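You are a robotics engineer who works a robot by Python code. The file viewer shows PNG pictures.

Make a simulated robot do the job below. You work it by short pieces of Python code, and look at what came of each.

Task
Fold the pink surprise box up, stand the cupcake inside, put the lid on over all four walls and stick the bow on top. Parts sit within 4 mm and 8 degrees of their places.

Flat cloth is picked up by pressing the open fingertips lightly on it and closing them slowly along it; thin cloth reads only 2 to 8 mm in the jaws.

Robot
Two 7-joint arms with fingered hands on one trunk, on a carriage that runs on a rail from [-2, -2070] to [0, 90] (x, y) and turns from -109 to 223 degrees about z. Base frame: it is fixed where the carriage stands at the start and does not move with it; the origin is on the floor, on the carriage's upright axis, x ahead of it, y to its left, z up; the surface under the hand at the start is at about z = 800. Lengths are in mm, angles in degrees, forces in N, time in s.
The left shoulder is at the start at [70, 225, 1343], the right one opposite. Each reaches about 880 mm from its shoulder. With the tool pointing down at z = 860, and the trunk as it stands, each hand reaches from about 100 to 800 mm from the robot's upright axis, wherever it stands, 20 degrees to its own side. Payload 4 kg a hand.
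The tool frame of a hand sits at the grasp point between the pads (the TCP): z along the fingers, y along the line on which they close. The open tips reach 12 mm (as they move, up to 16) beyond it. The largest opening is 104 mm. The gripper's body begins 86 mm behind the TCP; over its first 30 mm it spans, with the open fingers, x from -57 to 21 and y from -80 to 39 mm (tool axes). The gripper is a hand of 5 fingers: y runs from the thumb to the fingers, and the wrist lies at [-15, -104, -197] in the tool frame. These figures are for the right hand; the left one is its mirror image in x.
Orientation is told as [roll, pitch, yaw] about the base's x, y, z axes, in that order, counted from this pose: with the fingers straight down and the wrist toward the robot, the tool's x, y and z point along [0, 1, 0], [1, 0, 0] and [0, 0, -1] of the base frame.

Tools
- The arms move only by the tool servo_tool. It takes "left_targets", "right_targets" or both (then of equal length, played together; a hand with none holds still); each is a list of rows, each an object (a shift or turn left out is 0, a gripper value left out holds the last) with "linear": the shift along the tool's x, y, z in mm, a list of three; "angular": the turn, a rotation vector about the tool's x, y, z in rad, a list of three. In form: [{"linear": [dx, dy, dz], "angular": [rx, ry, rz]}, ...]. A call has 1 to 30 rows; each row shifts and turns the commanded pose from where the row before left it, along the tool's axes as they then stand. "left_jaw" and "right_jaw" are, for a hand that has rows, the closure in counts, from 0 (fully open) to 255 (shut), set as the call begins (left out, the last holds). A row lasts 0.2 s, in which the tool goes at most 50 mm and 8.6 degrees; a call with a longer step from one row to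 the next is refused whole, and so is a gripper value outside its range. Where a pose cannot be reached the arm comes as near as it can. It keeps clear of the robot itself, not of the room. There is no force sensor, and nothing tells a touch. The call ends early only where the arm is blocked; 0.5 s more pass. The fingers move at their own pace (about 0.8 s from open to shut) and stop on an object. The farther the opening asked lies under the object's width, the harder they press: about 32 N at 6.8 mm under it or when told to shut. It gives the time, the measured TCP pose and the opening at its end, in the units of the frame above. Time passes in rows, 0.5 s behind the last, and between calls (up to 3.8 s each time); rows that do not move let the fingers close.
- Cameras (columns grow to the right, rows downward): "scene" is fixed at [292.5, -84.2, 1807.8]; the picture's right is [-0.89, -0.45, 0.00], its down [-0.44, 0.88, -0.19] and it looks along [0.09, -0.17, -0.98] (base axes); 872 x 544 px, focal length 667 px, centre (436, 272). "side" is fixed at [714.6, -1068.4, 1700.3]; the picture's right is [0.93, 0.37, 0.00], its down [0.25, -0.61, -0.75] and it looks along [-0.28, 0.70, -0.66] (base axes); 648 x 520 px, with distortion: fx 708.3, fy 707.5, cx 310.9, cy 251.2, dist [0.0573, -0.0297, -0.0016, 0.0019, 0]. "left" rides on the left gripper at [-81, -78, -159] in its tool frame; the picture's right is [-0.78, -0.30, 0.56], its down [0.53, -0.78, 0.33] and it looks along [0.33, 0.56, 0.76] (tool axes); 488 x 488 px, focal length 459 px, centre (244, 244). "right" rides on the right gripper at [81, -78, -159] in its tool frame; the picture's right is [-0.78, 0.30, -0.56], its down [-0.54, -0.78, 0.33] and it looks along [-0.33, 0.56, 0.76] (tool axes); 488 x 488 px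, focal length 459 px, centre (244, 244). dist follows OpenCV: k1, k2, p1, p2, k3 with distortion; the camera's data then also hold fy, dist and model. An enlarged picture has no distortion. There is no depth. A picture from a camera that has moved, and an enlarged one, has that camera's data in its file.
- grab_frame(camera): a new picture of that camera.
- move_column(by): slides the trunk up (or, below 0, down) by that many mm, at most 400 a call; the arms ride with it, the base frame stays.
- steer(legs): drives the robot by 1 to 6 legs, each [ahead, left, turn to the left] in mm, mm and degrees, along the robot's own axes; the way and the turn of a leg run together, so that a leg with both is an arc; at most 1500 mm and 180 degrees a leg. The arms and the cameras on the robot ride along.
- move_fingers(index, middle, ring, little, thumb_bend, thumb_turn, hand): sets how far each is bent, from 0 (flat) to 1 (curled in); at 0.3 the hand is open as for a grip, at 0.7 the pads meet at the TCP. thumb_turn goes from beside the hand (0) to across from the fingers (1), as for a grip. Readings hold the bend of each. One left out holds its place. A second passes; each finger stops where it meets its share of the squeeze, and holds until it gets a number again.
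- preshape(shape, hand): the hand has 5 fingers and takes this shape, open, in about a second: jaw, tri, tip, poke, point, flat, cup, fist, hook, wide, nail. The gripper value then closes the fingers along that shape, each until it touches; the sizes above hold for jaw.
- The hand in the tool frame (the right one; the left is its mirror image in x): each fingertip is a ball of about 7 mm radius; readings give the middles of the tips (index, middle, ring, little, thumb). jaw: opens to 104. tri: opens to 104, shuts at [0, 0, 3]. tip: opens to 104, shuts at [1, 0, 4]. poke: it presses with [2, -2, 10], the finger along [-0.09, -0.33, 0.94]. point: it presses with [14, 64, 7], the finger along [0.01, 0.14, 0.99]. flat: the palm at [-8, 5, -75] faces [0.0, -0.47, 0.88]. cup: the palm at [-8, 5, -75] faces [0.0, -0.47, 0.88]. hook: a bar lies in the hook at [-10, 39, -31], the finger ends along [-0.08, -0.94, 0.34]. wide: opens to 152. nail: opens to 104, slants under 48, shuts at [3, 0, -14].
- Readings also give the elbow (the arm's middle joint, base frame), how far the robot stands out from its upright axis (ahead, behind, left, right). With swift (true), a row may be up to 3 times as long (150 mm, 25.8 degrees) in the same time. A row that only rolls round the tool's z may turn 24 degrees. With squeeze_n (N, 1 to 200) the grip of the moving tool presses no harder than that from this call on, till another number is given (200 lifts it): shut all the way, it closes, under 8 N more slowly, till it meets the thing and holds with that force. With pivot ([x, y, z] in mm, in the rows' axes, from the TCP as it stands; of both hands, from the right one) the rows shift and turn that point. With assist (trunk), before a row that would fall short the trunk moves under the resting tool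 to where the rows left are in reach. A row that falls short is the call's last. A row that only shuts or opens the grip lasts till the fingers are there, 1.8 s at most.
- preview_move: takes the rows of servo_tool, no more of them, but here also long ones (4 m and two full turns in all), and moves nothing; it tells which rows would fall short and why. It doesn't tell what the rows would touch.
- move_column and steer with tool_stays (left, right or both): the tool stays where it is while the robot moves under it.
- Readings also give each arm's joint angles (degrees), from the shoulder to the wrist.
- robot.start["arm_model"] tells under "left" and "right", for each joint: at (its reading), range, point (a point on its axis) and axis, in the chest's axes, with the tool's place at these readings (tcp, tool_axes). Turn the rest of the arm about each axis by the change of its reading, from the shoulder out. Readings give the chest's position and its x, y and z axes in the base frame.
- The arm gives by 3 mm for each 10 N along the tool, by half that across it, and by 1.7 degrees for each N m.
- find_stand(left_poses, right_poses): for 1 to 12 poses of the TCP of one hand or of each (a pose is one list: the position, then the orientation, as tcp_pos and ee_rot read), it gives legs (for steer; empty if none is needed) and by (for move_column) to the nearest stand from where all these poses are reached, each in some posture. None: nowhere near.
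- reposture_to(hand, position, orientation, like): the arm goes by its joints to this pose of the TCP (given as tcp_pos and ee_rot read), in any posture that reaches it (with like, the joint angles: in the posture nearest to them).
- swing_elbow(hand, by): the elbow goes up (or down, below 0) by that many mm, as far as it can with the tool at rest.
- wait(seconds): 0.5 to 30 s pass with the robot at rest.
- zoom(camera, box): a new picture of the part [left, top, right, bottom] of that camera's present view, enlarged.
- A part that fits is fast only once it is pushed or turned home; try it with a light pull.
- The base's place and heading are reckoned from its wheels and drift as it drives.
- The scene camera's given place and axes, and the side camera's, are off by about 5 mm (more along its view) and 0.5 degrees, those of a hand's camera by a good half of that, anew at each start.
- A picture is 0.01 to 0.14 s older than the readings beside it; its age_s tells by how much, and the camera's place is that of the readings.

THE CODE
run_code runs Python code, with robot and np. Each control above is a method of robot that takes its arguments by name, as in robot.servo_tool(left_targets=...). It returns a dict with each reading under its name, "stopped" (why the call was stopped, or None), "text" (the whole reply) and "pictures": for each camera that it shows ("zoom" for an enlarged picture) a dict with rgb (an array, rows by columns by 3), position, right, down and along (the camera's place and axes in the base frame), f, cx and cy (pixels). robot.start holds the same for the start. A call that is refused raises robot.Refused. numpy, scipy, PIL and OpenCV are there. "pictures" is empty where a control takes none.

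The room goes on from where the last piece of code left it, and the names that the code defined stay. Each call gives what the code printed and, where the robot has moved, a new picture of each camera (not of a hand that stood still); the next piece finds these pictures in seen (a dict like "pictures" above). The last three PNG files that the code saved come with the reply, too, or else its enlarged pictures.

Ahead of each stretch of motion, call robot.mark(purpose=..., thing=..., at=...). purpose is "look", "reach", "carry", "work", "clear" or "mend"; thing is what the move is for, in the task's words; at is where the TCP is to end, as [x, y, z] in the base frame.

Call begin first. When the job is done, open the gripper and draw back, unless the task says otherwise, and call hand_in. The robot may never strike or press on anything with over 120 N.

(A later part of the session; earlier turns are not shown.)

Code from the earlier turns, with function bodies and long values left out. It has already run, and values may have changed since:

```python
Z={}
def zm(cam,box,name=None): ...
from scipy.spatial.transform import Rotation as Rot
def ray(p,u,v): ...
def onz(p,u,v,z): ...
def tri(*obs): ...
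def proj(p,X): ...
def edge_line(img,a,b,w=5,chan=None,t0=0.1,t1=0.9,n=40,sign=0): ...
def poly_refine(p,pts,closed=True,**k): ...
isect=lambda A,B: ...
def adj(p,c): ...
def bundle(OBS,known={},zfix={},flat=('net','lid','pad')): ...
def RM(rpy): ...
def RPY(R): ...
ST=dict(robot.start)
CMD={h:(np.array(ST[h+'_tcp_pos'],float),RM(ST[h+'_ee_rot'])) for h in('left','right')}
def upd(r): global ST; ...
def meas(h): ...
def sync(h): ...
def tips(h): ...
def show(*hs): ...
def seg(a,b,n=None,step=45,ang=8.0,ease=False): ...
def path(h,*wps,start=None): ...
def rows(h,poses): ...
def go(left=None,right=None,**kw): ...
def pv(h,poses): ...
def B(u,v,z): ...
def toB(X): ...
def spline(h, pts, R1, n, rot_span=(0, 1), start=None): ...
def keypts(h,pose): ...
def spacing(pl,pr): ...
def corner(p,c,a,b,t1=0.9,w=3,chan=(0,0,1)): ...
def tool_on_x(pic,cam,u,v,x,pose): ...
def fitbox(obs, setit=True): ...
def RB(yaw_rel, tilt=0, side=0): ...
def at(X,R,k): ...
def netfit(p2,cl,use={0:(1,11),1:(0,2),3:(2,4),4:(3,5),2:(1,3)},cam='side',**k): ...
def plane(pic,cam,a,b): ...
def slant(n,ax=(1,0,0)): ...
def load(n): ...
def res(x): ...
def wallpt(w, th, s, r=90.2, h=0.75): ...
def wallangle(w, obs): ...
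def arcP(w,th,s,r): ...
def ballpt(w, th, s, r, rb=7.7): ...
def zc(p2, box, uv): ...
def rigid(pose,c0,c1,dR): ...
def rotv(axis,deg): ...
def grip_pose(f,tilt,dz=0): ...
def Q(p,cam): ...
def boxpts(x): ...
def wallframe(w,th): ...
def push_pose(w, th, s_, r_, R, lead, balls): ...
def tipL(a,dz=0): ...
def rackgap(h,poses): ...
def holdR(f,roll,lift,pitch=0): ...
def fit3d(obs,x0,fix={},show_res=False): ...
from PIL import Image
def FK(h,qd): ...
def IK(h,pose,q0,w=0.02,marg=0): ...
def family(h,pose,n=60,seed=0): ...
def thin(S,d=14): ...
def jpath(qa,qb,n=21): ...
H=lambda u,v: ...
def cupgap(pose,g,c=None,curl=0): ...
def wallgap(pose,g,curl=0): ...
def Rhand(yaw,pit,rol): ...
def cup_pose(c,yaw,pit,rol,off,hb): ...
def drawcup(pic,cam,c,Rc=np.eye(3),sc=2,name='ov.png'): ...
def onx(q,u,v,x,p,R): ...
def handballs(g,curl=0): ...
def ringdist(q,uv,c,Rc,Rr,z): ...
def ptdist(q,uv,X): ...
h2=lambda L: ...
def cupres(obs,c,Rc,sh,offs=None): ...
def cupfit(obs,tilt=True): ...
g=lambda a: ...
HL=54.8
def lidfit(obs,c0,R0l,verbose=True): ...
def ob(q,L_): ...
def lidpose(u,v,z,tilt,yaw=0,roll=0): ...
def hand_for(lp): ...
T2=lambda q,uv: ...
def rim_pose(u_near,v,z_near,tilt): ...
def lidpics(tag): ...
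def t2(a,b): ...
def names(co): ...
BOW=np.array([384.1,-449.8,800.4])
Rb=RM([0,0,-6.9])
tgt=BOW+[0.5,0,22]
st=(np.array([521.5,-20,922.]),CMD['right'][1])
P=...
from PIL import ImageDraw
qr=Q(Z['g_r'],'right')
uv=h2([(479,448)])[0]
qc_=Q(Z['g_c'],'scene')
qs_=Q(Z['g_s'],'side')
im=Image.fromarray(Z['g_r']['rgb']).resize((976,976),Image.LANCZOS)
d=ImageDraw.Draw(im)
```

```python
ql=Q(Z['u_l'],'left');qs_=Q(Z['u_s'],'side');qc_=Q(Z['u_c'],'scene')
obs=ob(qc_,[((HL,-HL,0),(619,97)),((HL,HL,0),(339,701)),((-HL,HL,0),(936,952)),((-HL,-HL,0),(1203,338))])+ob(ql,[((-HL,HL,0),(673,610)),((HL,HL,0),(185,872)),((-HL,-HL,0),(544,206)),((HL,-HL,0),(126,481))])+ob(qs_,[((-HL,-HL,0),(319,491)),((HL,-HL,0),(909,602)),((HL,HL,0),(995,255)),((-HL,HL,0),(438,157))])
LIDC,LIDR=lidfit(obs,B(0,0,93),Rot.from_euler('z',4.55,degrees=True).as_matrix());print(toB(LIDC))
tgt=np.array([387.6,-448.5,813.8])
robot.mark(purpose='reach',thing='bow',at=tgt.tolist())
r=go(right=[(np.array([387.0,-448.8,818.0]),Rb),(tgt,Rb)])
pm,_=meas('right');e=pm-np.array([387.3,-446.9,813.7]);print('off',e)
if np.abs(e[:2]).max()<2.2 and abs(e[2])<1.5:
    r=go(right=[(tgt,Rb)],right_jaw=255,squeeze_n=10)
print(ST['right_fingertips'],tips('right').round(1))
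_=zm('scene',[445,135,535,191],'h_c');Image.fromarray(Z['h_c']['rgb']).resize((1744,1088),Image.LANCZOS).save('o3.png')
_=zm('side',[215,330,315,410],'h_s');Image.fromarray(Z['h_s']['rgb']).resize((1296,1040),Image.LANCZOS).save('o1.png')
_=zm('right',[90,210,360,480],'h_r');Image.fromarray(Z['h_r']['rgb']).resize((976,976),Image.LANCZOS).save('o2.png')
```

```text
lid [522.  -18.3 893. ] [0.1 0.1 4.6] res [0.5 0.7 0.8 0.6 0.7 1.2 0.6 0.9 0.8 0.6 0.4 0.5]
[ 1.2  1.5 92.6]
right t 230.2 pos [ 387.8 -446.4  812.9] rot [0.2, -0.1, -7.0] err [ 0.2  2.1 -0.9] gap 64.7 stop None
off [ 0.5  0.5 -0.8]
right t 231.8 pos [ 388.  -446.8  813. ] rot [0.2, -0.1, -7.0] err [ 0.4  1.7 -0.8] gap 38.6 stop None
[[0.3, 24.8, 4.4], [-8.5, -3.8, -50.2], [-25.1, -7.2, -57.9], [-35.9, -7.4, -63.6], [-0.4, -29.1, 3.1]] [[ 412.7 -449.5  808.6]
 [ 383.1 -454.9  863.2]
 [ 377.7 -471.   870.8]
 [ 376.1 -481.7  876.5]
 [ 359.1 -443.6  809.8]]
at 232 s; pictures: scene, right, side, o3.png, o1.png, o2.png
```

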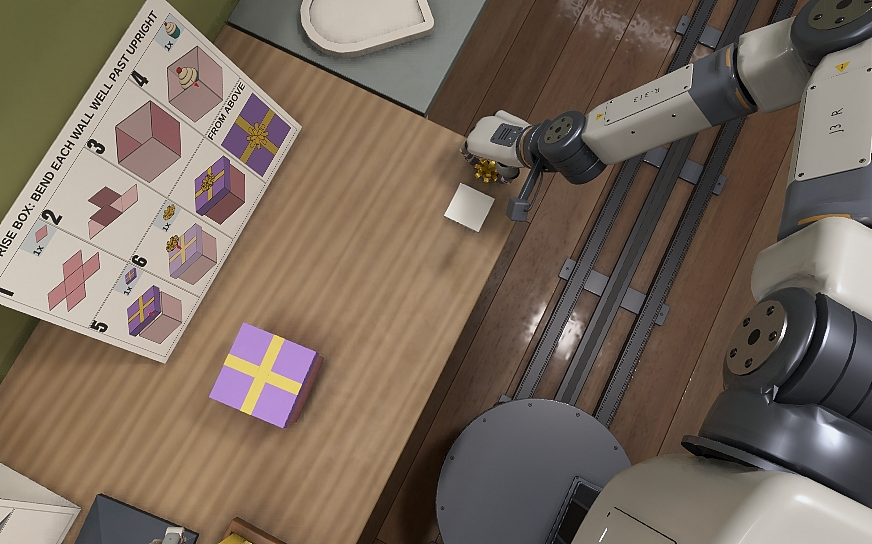

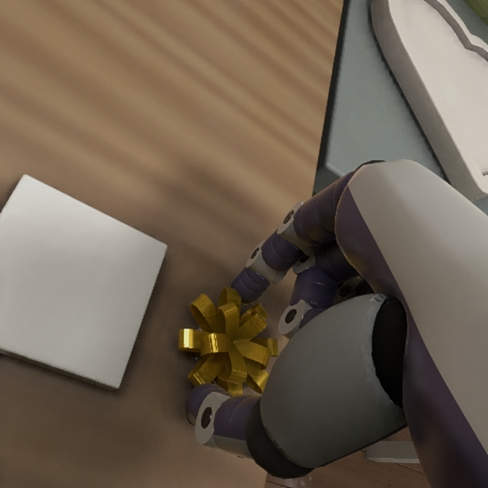

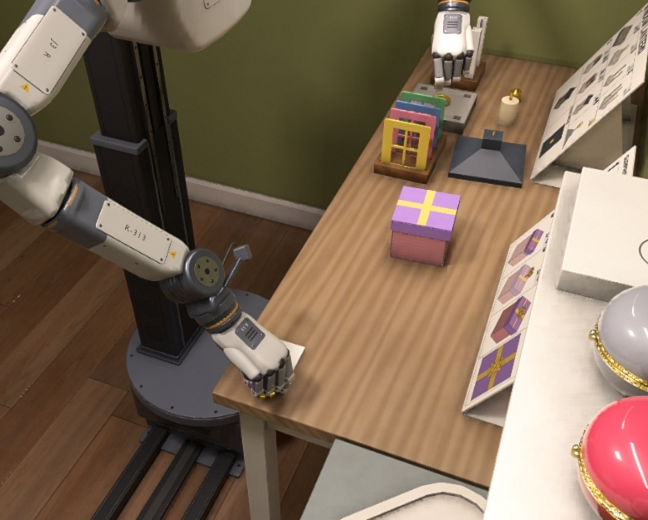

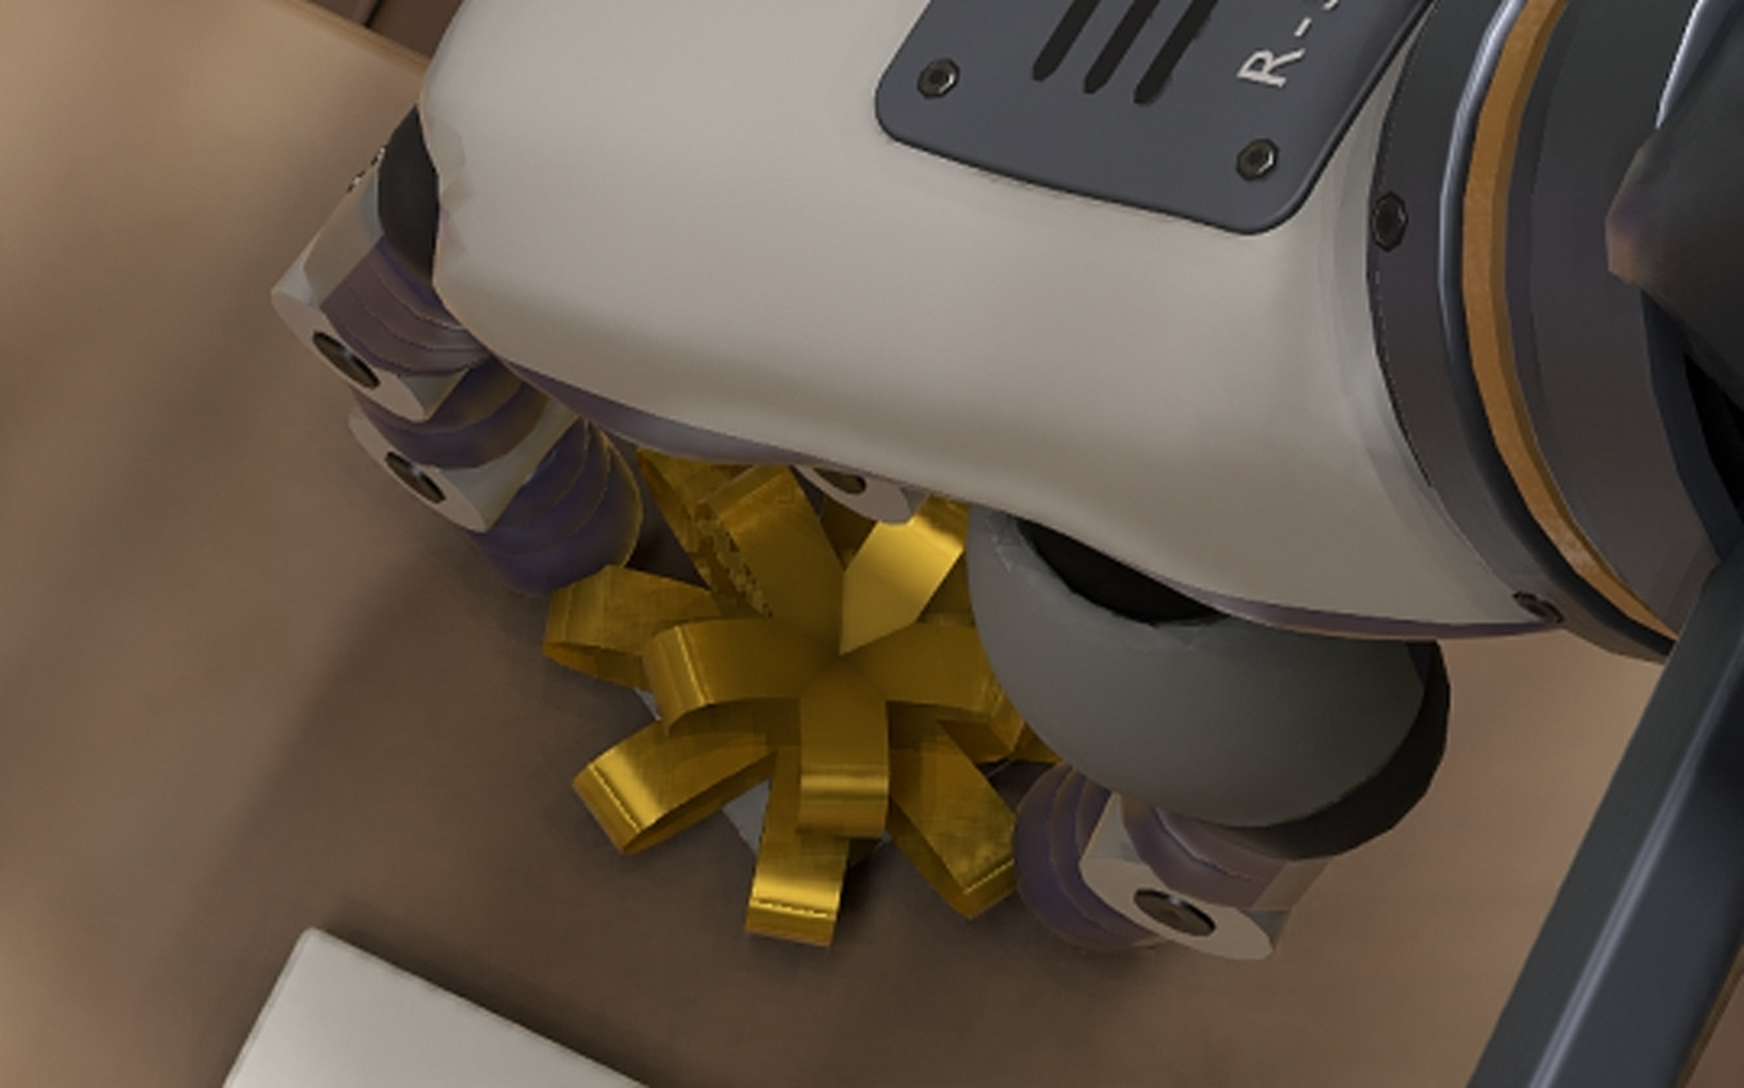

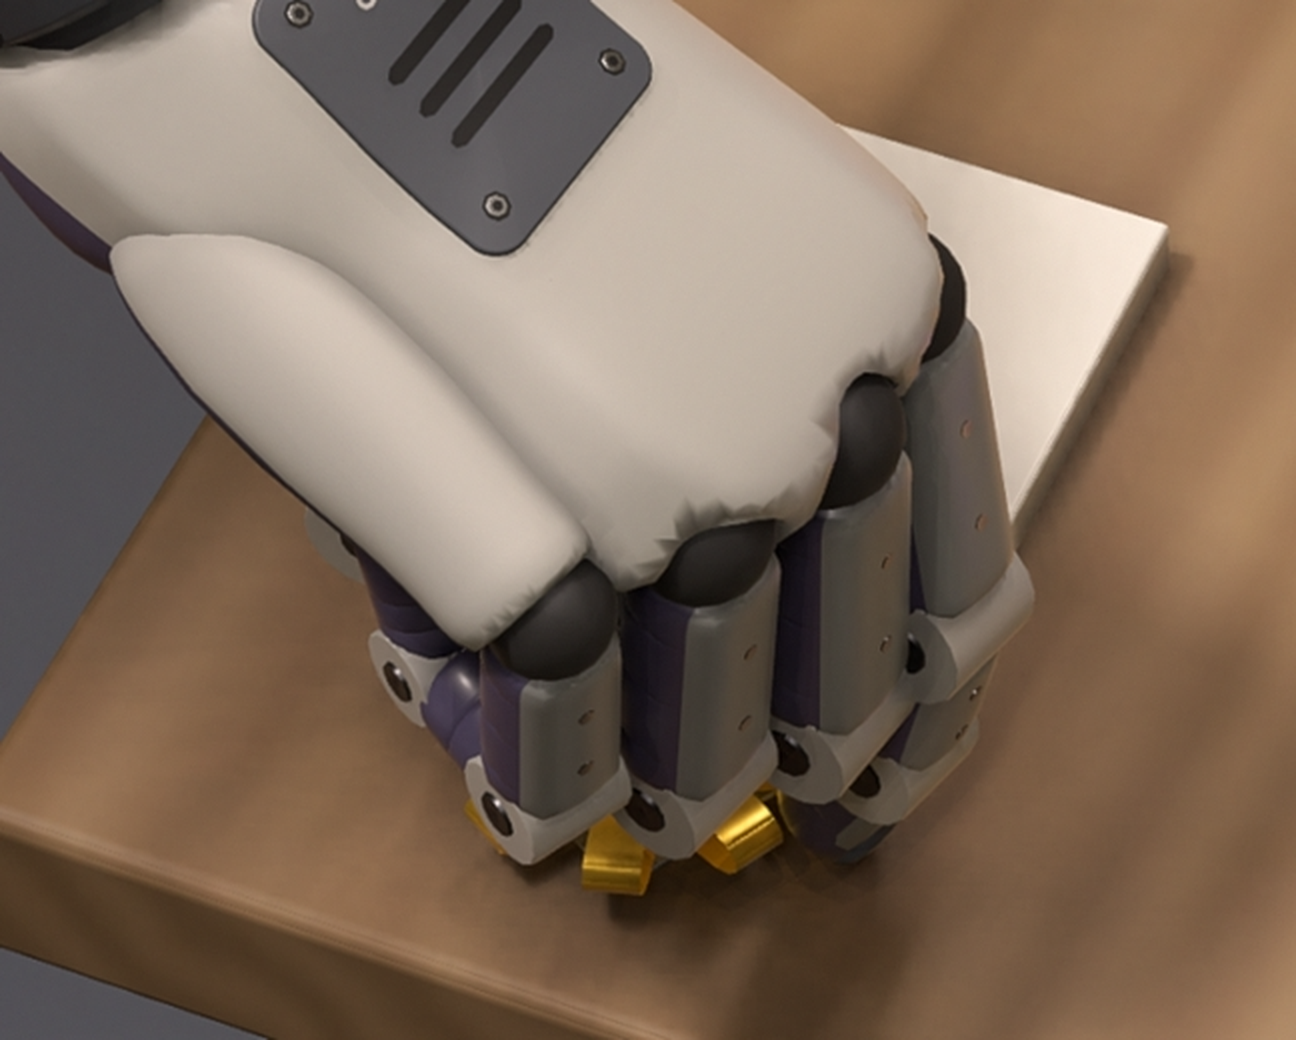

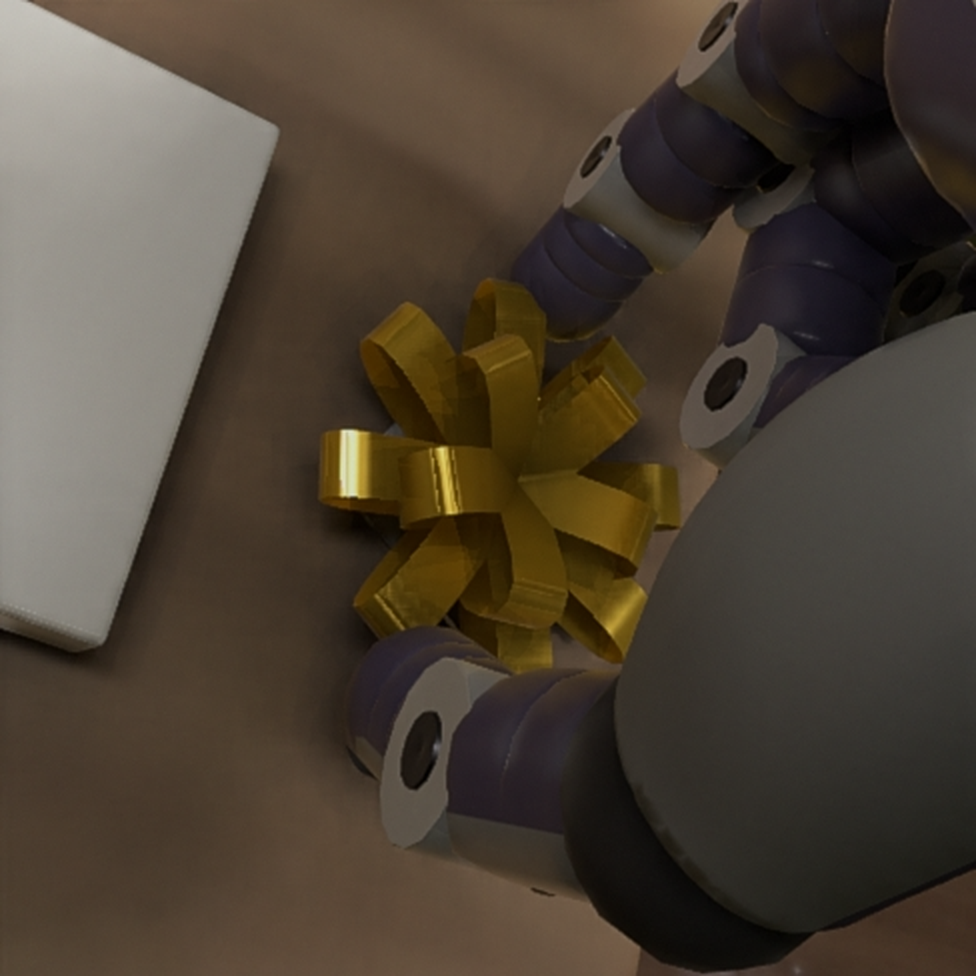

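```python
Rpl=RM([0,0,27.2])
KB=np.array([-0.5,-1.5,12.8])  # bow base centre in tool frame
hov=LIDC+[0,0,10]-Rpl@KB+[0,-1.5,0];print(hov)
robot.mark(purpose='carry',thing='bow',at=hov.tolist())
st=(CMD['right'][0]+[0,0,10],CMD['right'][1])
P=[st]+spline('right',[[388,-448.5,900],[410,-370,960],[505,-80,965],[hov[0],hov[1],960],hov],Rpl,17,rot_span=(0.08,0.85),start=st)
for x in P:print(x[0].round(0),end=' ')
r=go(right=P)
print(ST['right_fingertips'],ST['right_joint angles'])
def bowpics(tag):
    _=zm('left',[200,60,320,180],tag+'_l');Image.fromarray(Z[tag+'_l']['rgb']).resize((976,976),Image.LANCZOS).save('o1.png')
    _=zm('side',[385,172,470,240],tag+'_s');Image.fromarray(Z[tag+'_s']['rgb']).resize((1296,1040),Image.LANCZOS).save('o2.png')
    _=zm('right',[90,210,360,480],tag+'_r');Image.fromarray(Z[tag+'_r']['rgb']).resize((976,976),Image.LANCZOS).save('o3.png')
bowpics('i')
```

```text
[523.1 -18.6 915.8]
[ 388. -448.  824.] [ 388. -447.  837.] [ 391. -438.  863.] [ 398. -416.  887.] [ 406. -388.  905.] [ 416. -358.  918.] [ 426. -327.  928.] [ 436. -295.  935.] [ 446. -263.  942.] [ 456. -231.  946.] [ 466. -198.  950.] [ 477. -166.  952.] [ 487. -133.  953.] [ 497. -101.  952.] [508. -69. 949.] [517. -37. 941.] [523. -21. 927.] [523. -19. 916.] right t 235.9 pos [524.6 -16.1 917. ] rot [-0.1, -0.2, 27.2] err [1.5 2.5 1.2] gap 37.6 stop None
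[[0.3, 24.8, 4.4], [-9.4, -2.6, -59.8], [-25.3, -5.4, -64.6], [-37.1, -5.3, -70.2], [0.3, -28.3, 3.1]] [42.0, 26.3, -69.3, 99.4, 24.0, -63.2, 42.2]
at 236 s; pictures: scene, right, side, o1.png, o2.png, o3.png
```

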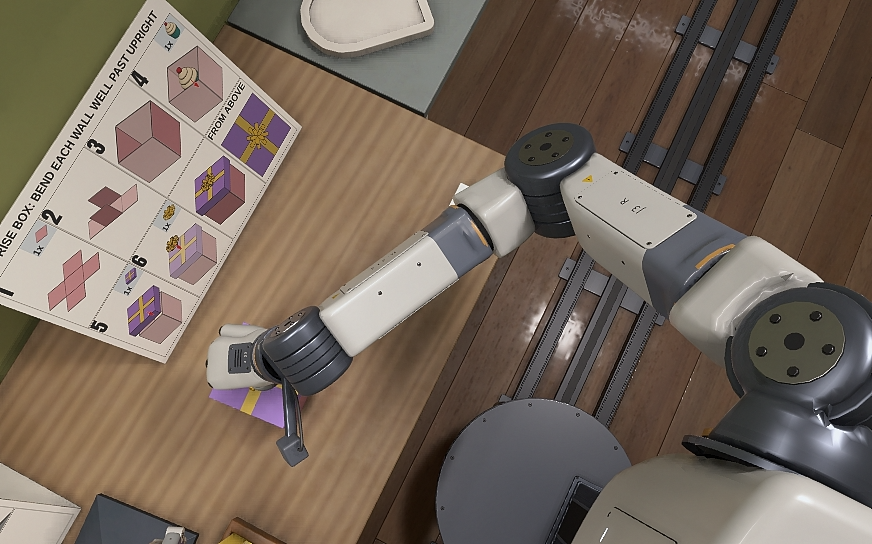

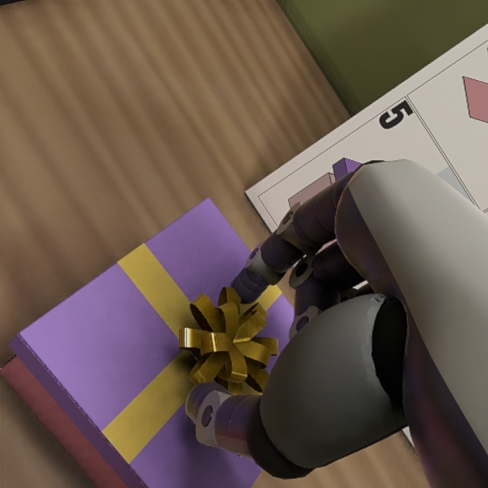

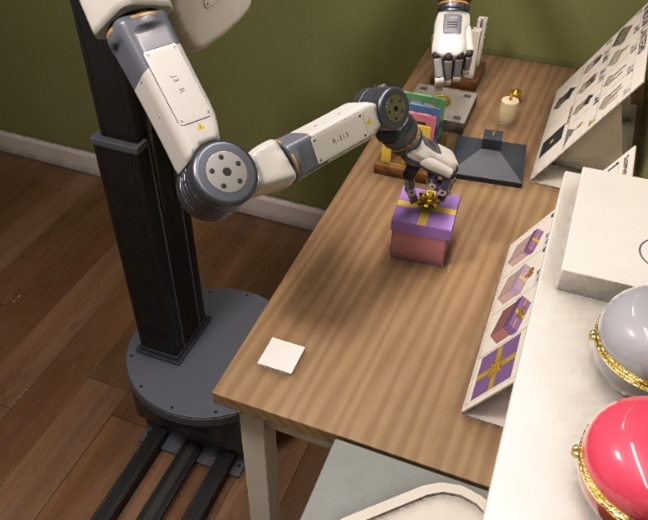

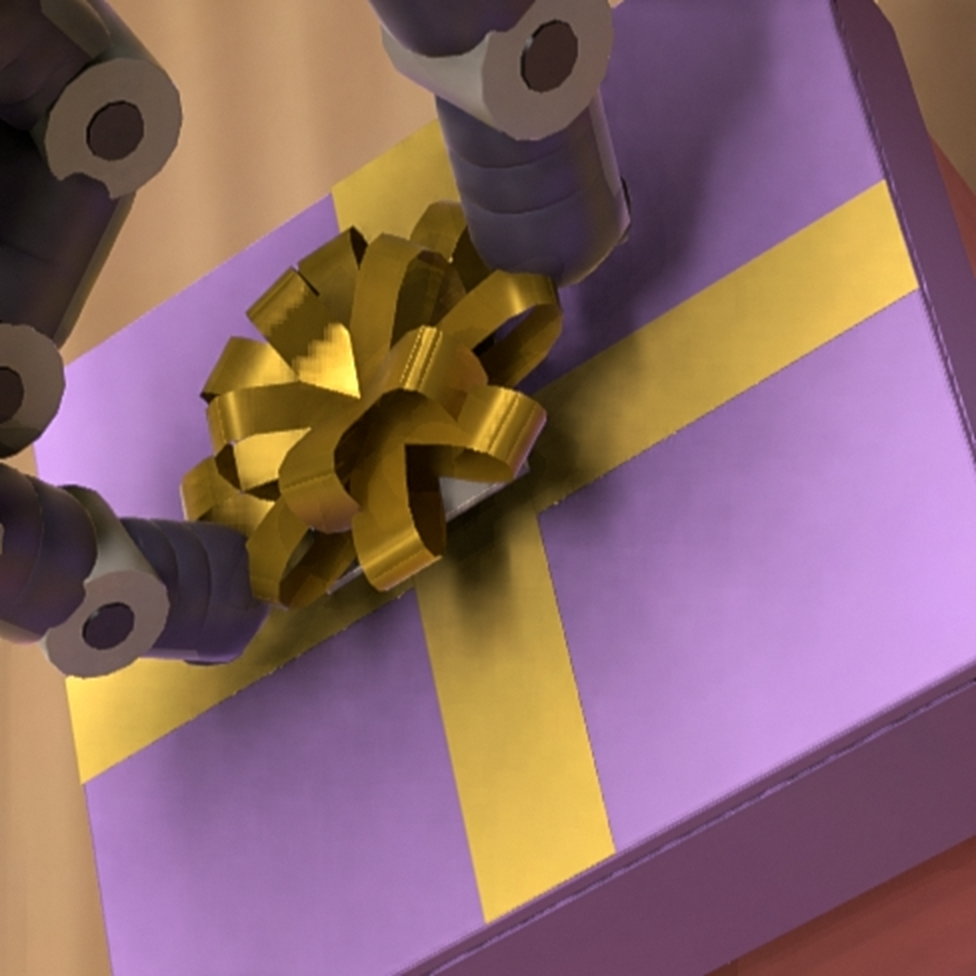

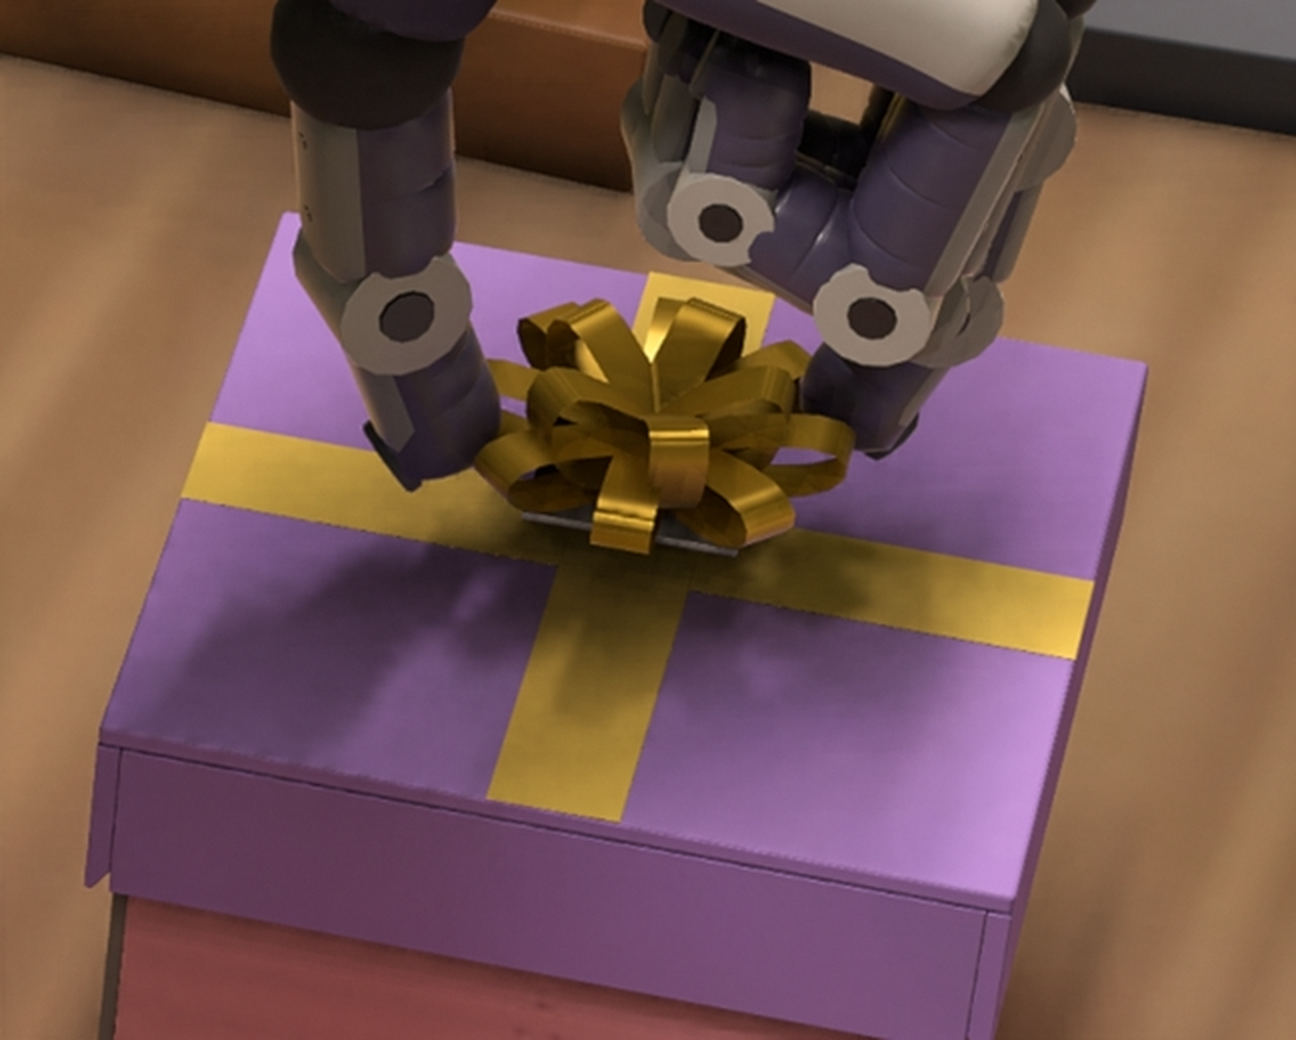

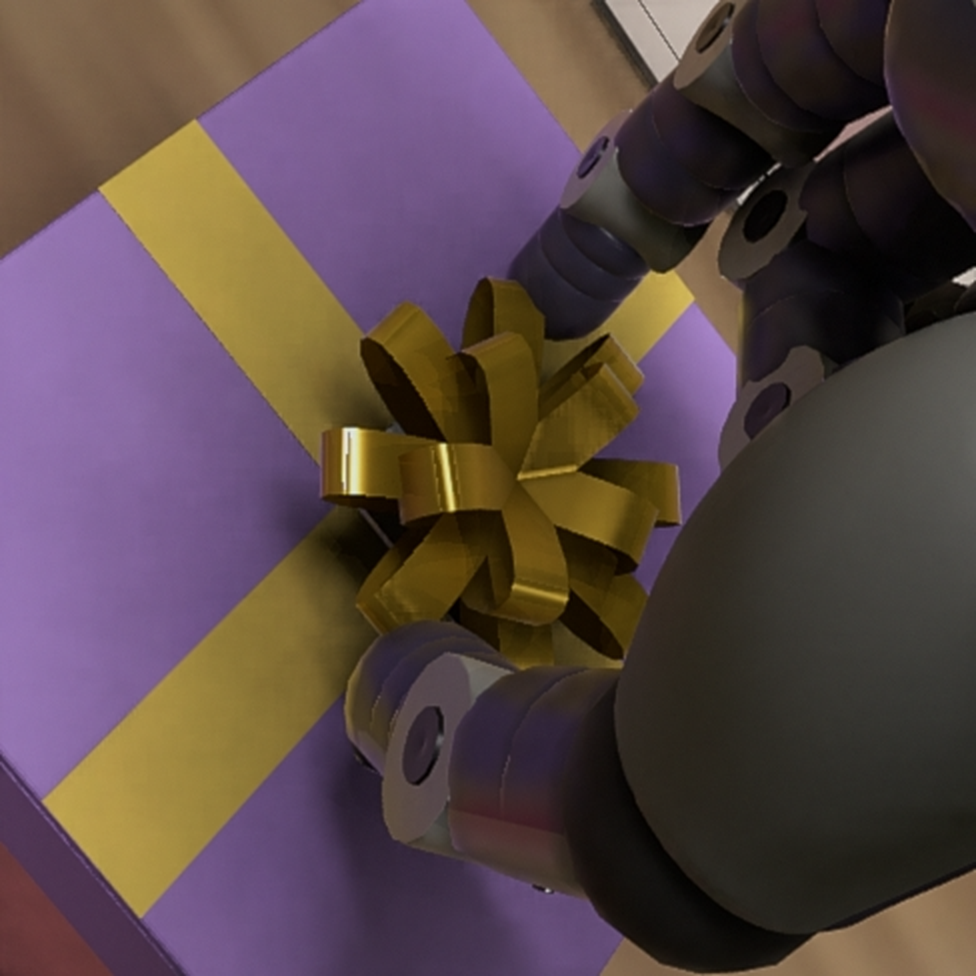

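```python
ql=Q(Z['i_l'],'left');qs_=Q(Z['i_s'],'side');qr=Q(Z['i_r'],'right')
def toL(X):return LIDR.T@(np.array(X)-LIDC)
def lidoff(q_,L_):
    o=[toL(onz(q_,*h2([uv])[0],LIDC[2]))[:2]-np.array(P_) for P_,uv in L_]
    print(np.round(o,1).tolist());return LIDR@np.r_[np.mean(o,0),0]
W=8.0
ol=lidoff(ql,[((-HL,-W),(886,180)),((-HL,W),(918,288)),((W,HL),(486,922)),((-W,HL),(614,850)),((W,-HL),(331,191)),((HL,W),(80,783)),((-W,W),(538,513)),((W,W),(414,588))])
os_=lidoff(qs_,[((-HL,W),(207,422)),((-HL,-W),(181,497)),((HL,W),(1094,579)),((HL,-W),(1075,658)),((-W,-HL),(488,797)),((W,-HL),(621,821)),((-W,HL),(649,272)),((W,HL),(774,293))])
or_=lidoff(qr,[((-W,HL),(98,187)),((W,HL),(196,119)),((-HL,W),(42,803)),((-HL,-W),(142,918)),((HL,-W),(695,300))])
print(ol,os_,or_)
def rtri(L_):
    A=np.zeros((3,3));b_=np.zeros(3);rs=[]
    for q_,uv,o in L_:
        a_=onz(q_,*h2([uv])[0],900.)-o;c_=onz(q_,*h2([uv])[0],950.)-o;d_=(c_-a_)/np.linalg.norm(c_-a_)
        M=np.eye(3)-np.outer(d_,d_);A+=M;b_+=M@a_;rs.append((M,a_))
    X=np.linalg.solve(A,b_);return toL(X).round(1),[round(float(np.linalg.norm(M@(X-a_))),1) for M,a_ in rs]
print('centre',rtri([(ql,(360,398),ol),(qs_,(655,411),os_),(qr,(518,477),or_)]))
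print('centre l+s',rtri([(ql,(360,398),ol),(qs_,(655,411),os_)]))
for nm_,q_,o,pts_ in [('base left edge',ql,ol,[(328,592),(528,470)]),('base right edge',qs_,os_,[(523,519),(738,555)])]:
    print(nm_,[toL(onz(q_,*h2([uv])[0],LIDC[2]+10.3)-o).round(1) for uv in pts_])
```

```text
[[-0.4, 0.2], [-0.2, -0.1], [-0.4, -0.2], [-0.2, -0.5], [-0.3, 0.4], [-0.4, -0.2], [-0.5, -0.1], [-0.3, 0.1]]
[[-0.1, 1.3], [-0.0, 1.4], [0.1, 1.8], [0.2, 1.6], [0.2, 1.4], [0.1, 1.5], [0.0, 1.5], [-0.1, 1.7]]
[[0.9, -2.3], [0.9, -2.5], [0.3, -2.7], [0.5, -2.6], [0.7, -2.9]]
[-0.3 -0.1  0. ] [-0.1  1.5  0. ] [ 0.9 -2.6 -0. ]
centre (array([ 0.4, -0.3, 19.7]), [0.2, 0.1, 0.2])
centre l+s (array([ 0.4, -0.2, 19.7]), [0.0, 0.0])
base left edge [array([13.3, 12.5, 10.3]), array([-12.5,  12.2,  10.3])]
base right edge [array([-12.4, -13.7,  10.3]), array([ 13.7, -13.2,  10.3])]
at 236 s; pictures: none, as the robot has not moved
```

```python
pa,Ra_=CMD['right']
d_=np.array([-0.5,-0.3,0])
pe=pa+d_+[0,0,-14.5];PTOUCH=pa+d_+[0,0,-10]
robot.mark(purpose='work',thing='bow',at=pe.tolist())
P=[(pa+d_+[0,0,-z_],Ra_) for z_ in (4,8,10.5,12.5,14.5,14.5,14.5)]
r=go(right=P,squeeze_n=16)
print(ST['right_fingertips'],tips('right')[[0,4]].round(1))
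bowpics('j')
```

```text
right t 237.4 pos [522.1 -17.7 906. ] rot [-0.2, -0.3, 27.3] err [-0.5  1.2  4.7] gap 35.7 stop None
[[0.3, 24.8, 4.4], [-9.4, -2.6, -59.8], [-25.0, -4.5, -66.2], [-37.1, -5.3, -70.2], [-0.1, -26.6, 2.7]] [[544.   -6.1 901.7]
 [498.5 -30.  903.2]]
at 237 s; pictures: scene, right, side, o1.png, o2.png, o3.png
```

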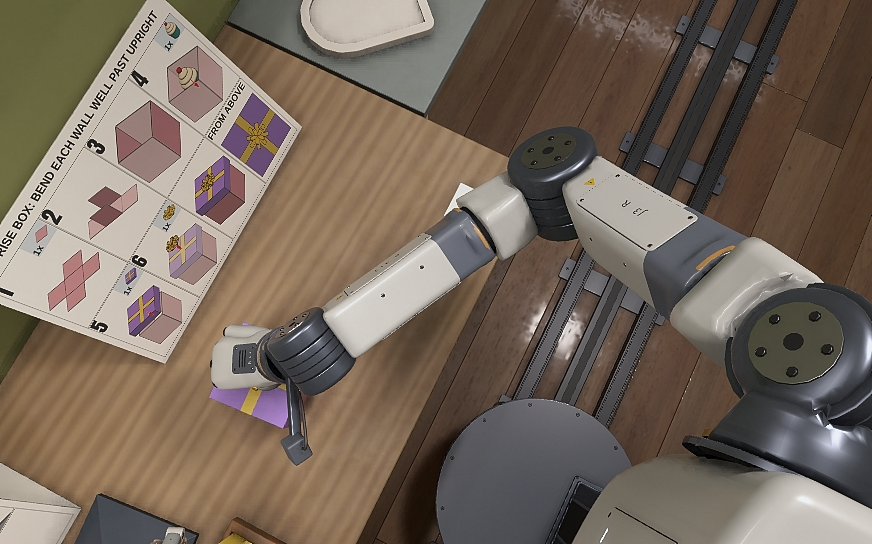

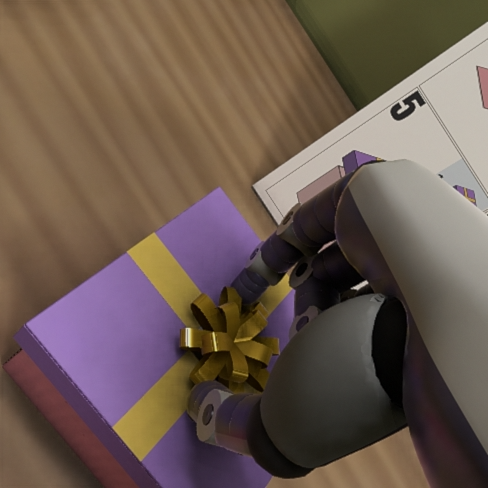

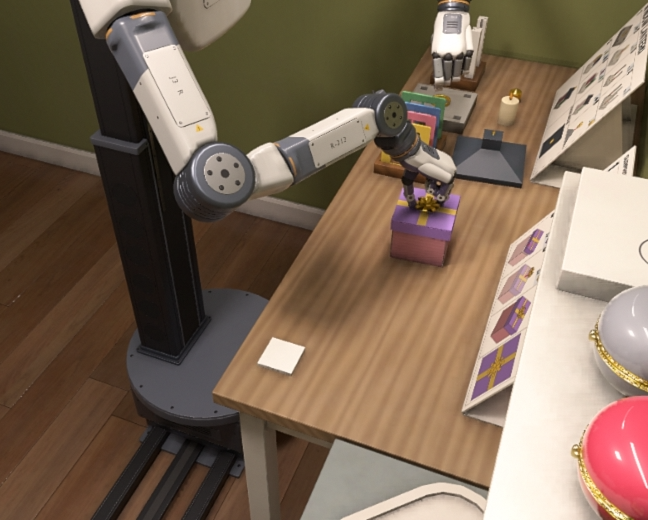

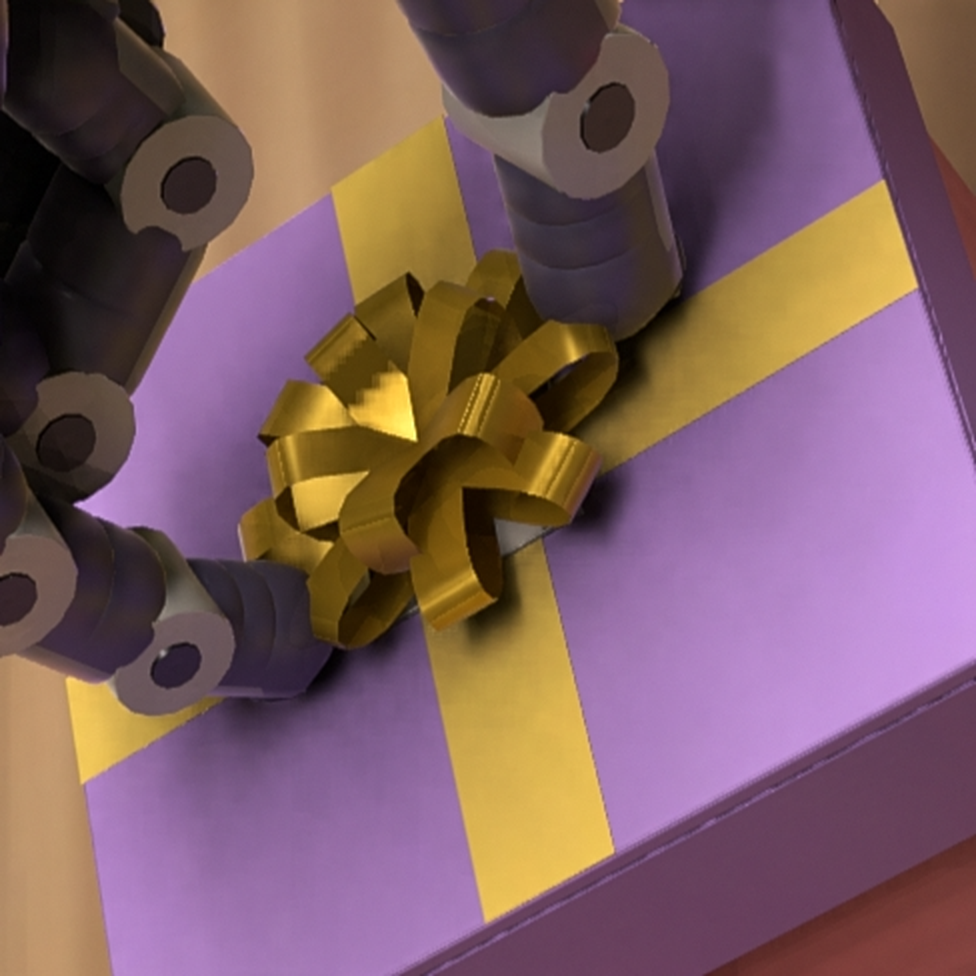

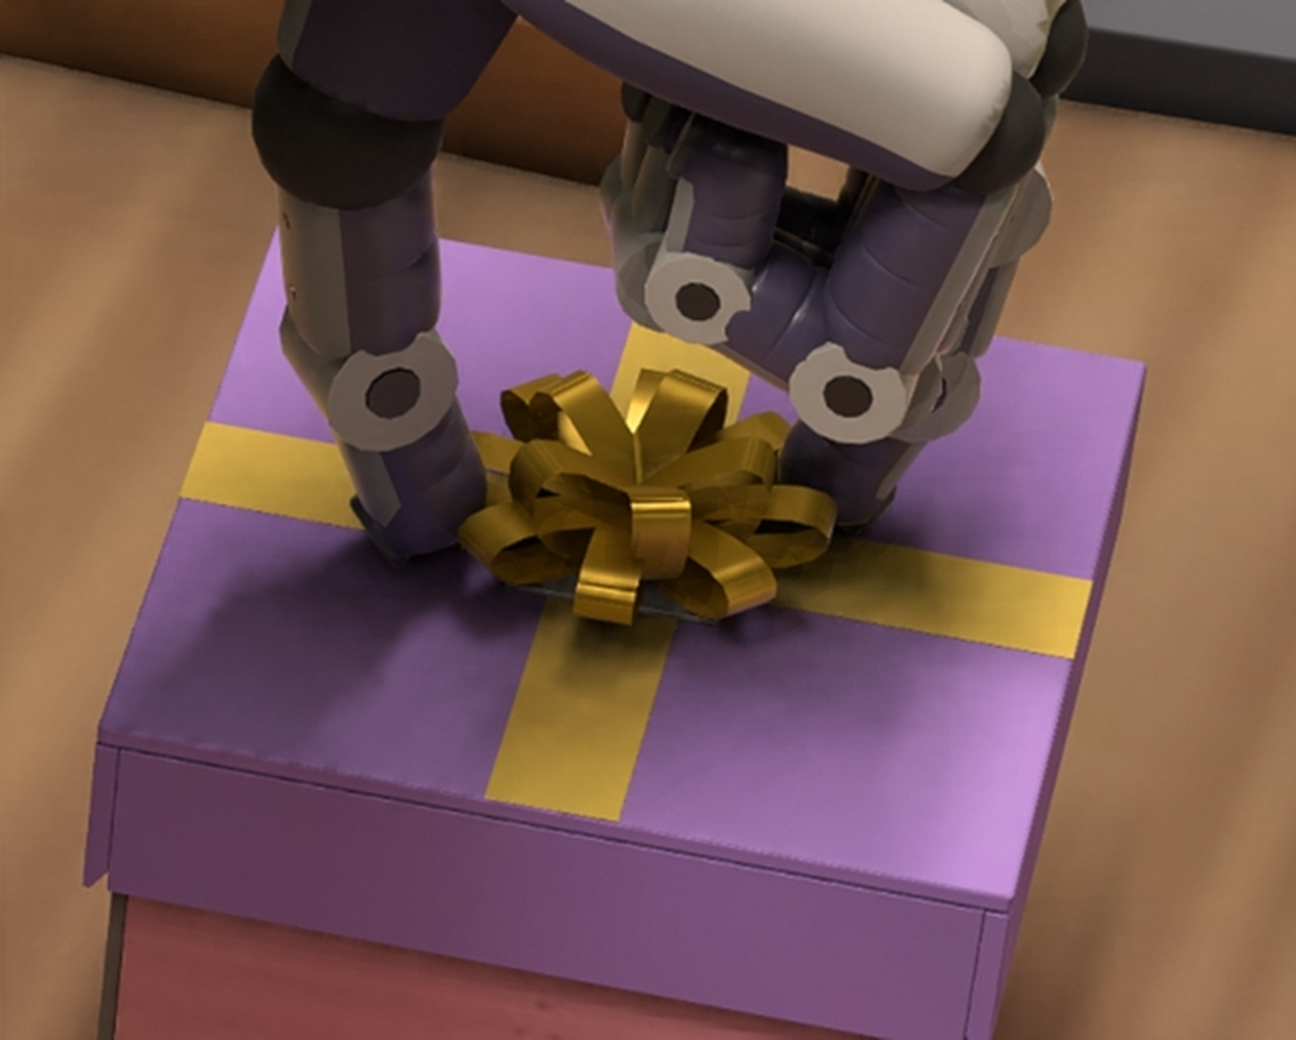

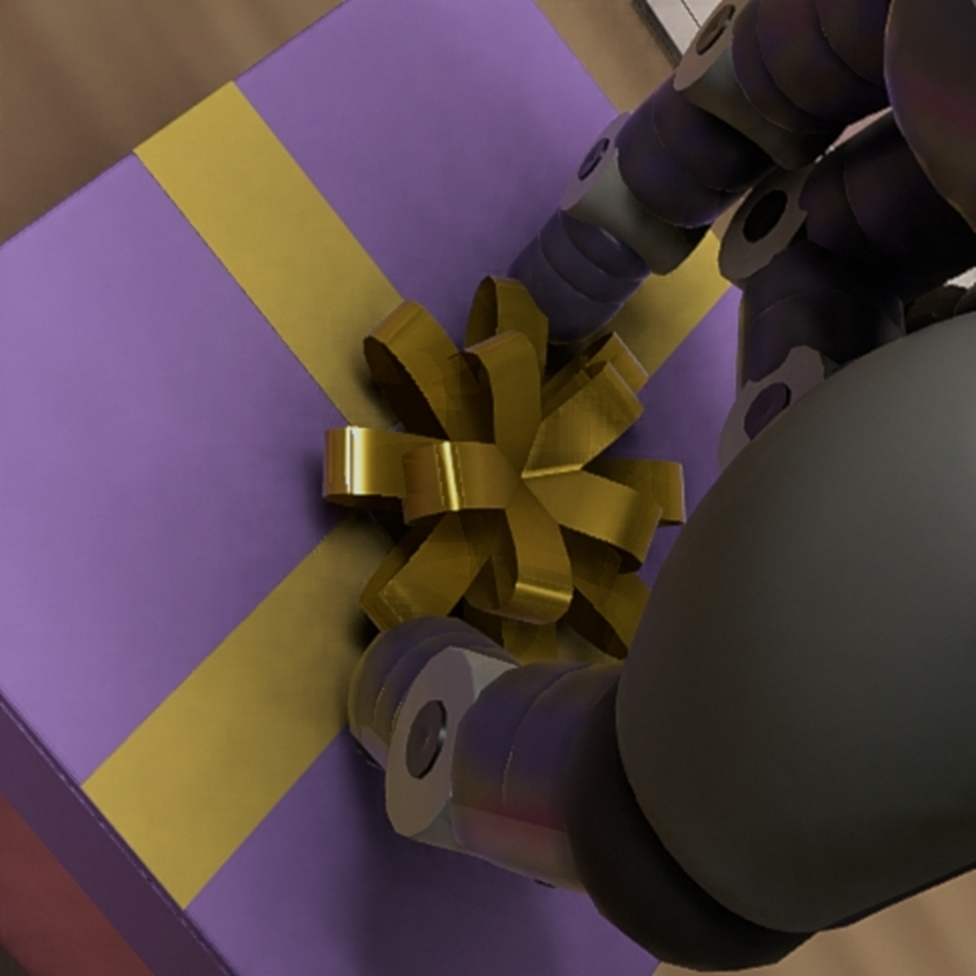

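```python
ql=Q(Z['j_l'],'left');qs_=Q(Z['j_s'],'side')
print('centre pressed',rtri([(ql,(417,441),ol),(qs_,(637,481),os_)]))
pa,Ra_=CMD['right']
pe=pa.copy();pe[2]=909.3
robot.mark(purpose='work',thing='bow',at=pe.tolist())
r=go(right=[(np.r_[pa[:2],z_],Ra_) for z_ in (904.5,907,909.3)])
bowpics('k')
_=zm('side',[370,170,480,275],'k_s2');Image.fromarray(Z['k_s2']['rgb']).resize((1296,1040)).save('o3.png')
```

```text
centre pressed (array([-0.6, -0.9,  9.3]), [0.0, 0.0])
right t 238.7 pos [522.  -19.7 908.3] rot [-0.1, -0.1, 27.2] err [-0.6 -0.8 -1. ] gap 35.6 stop None
at 239 s; pictures: scene, right, side, o1.png, o2.png, o3.png
```

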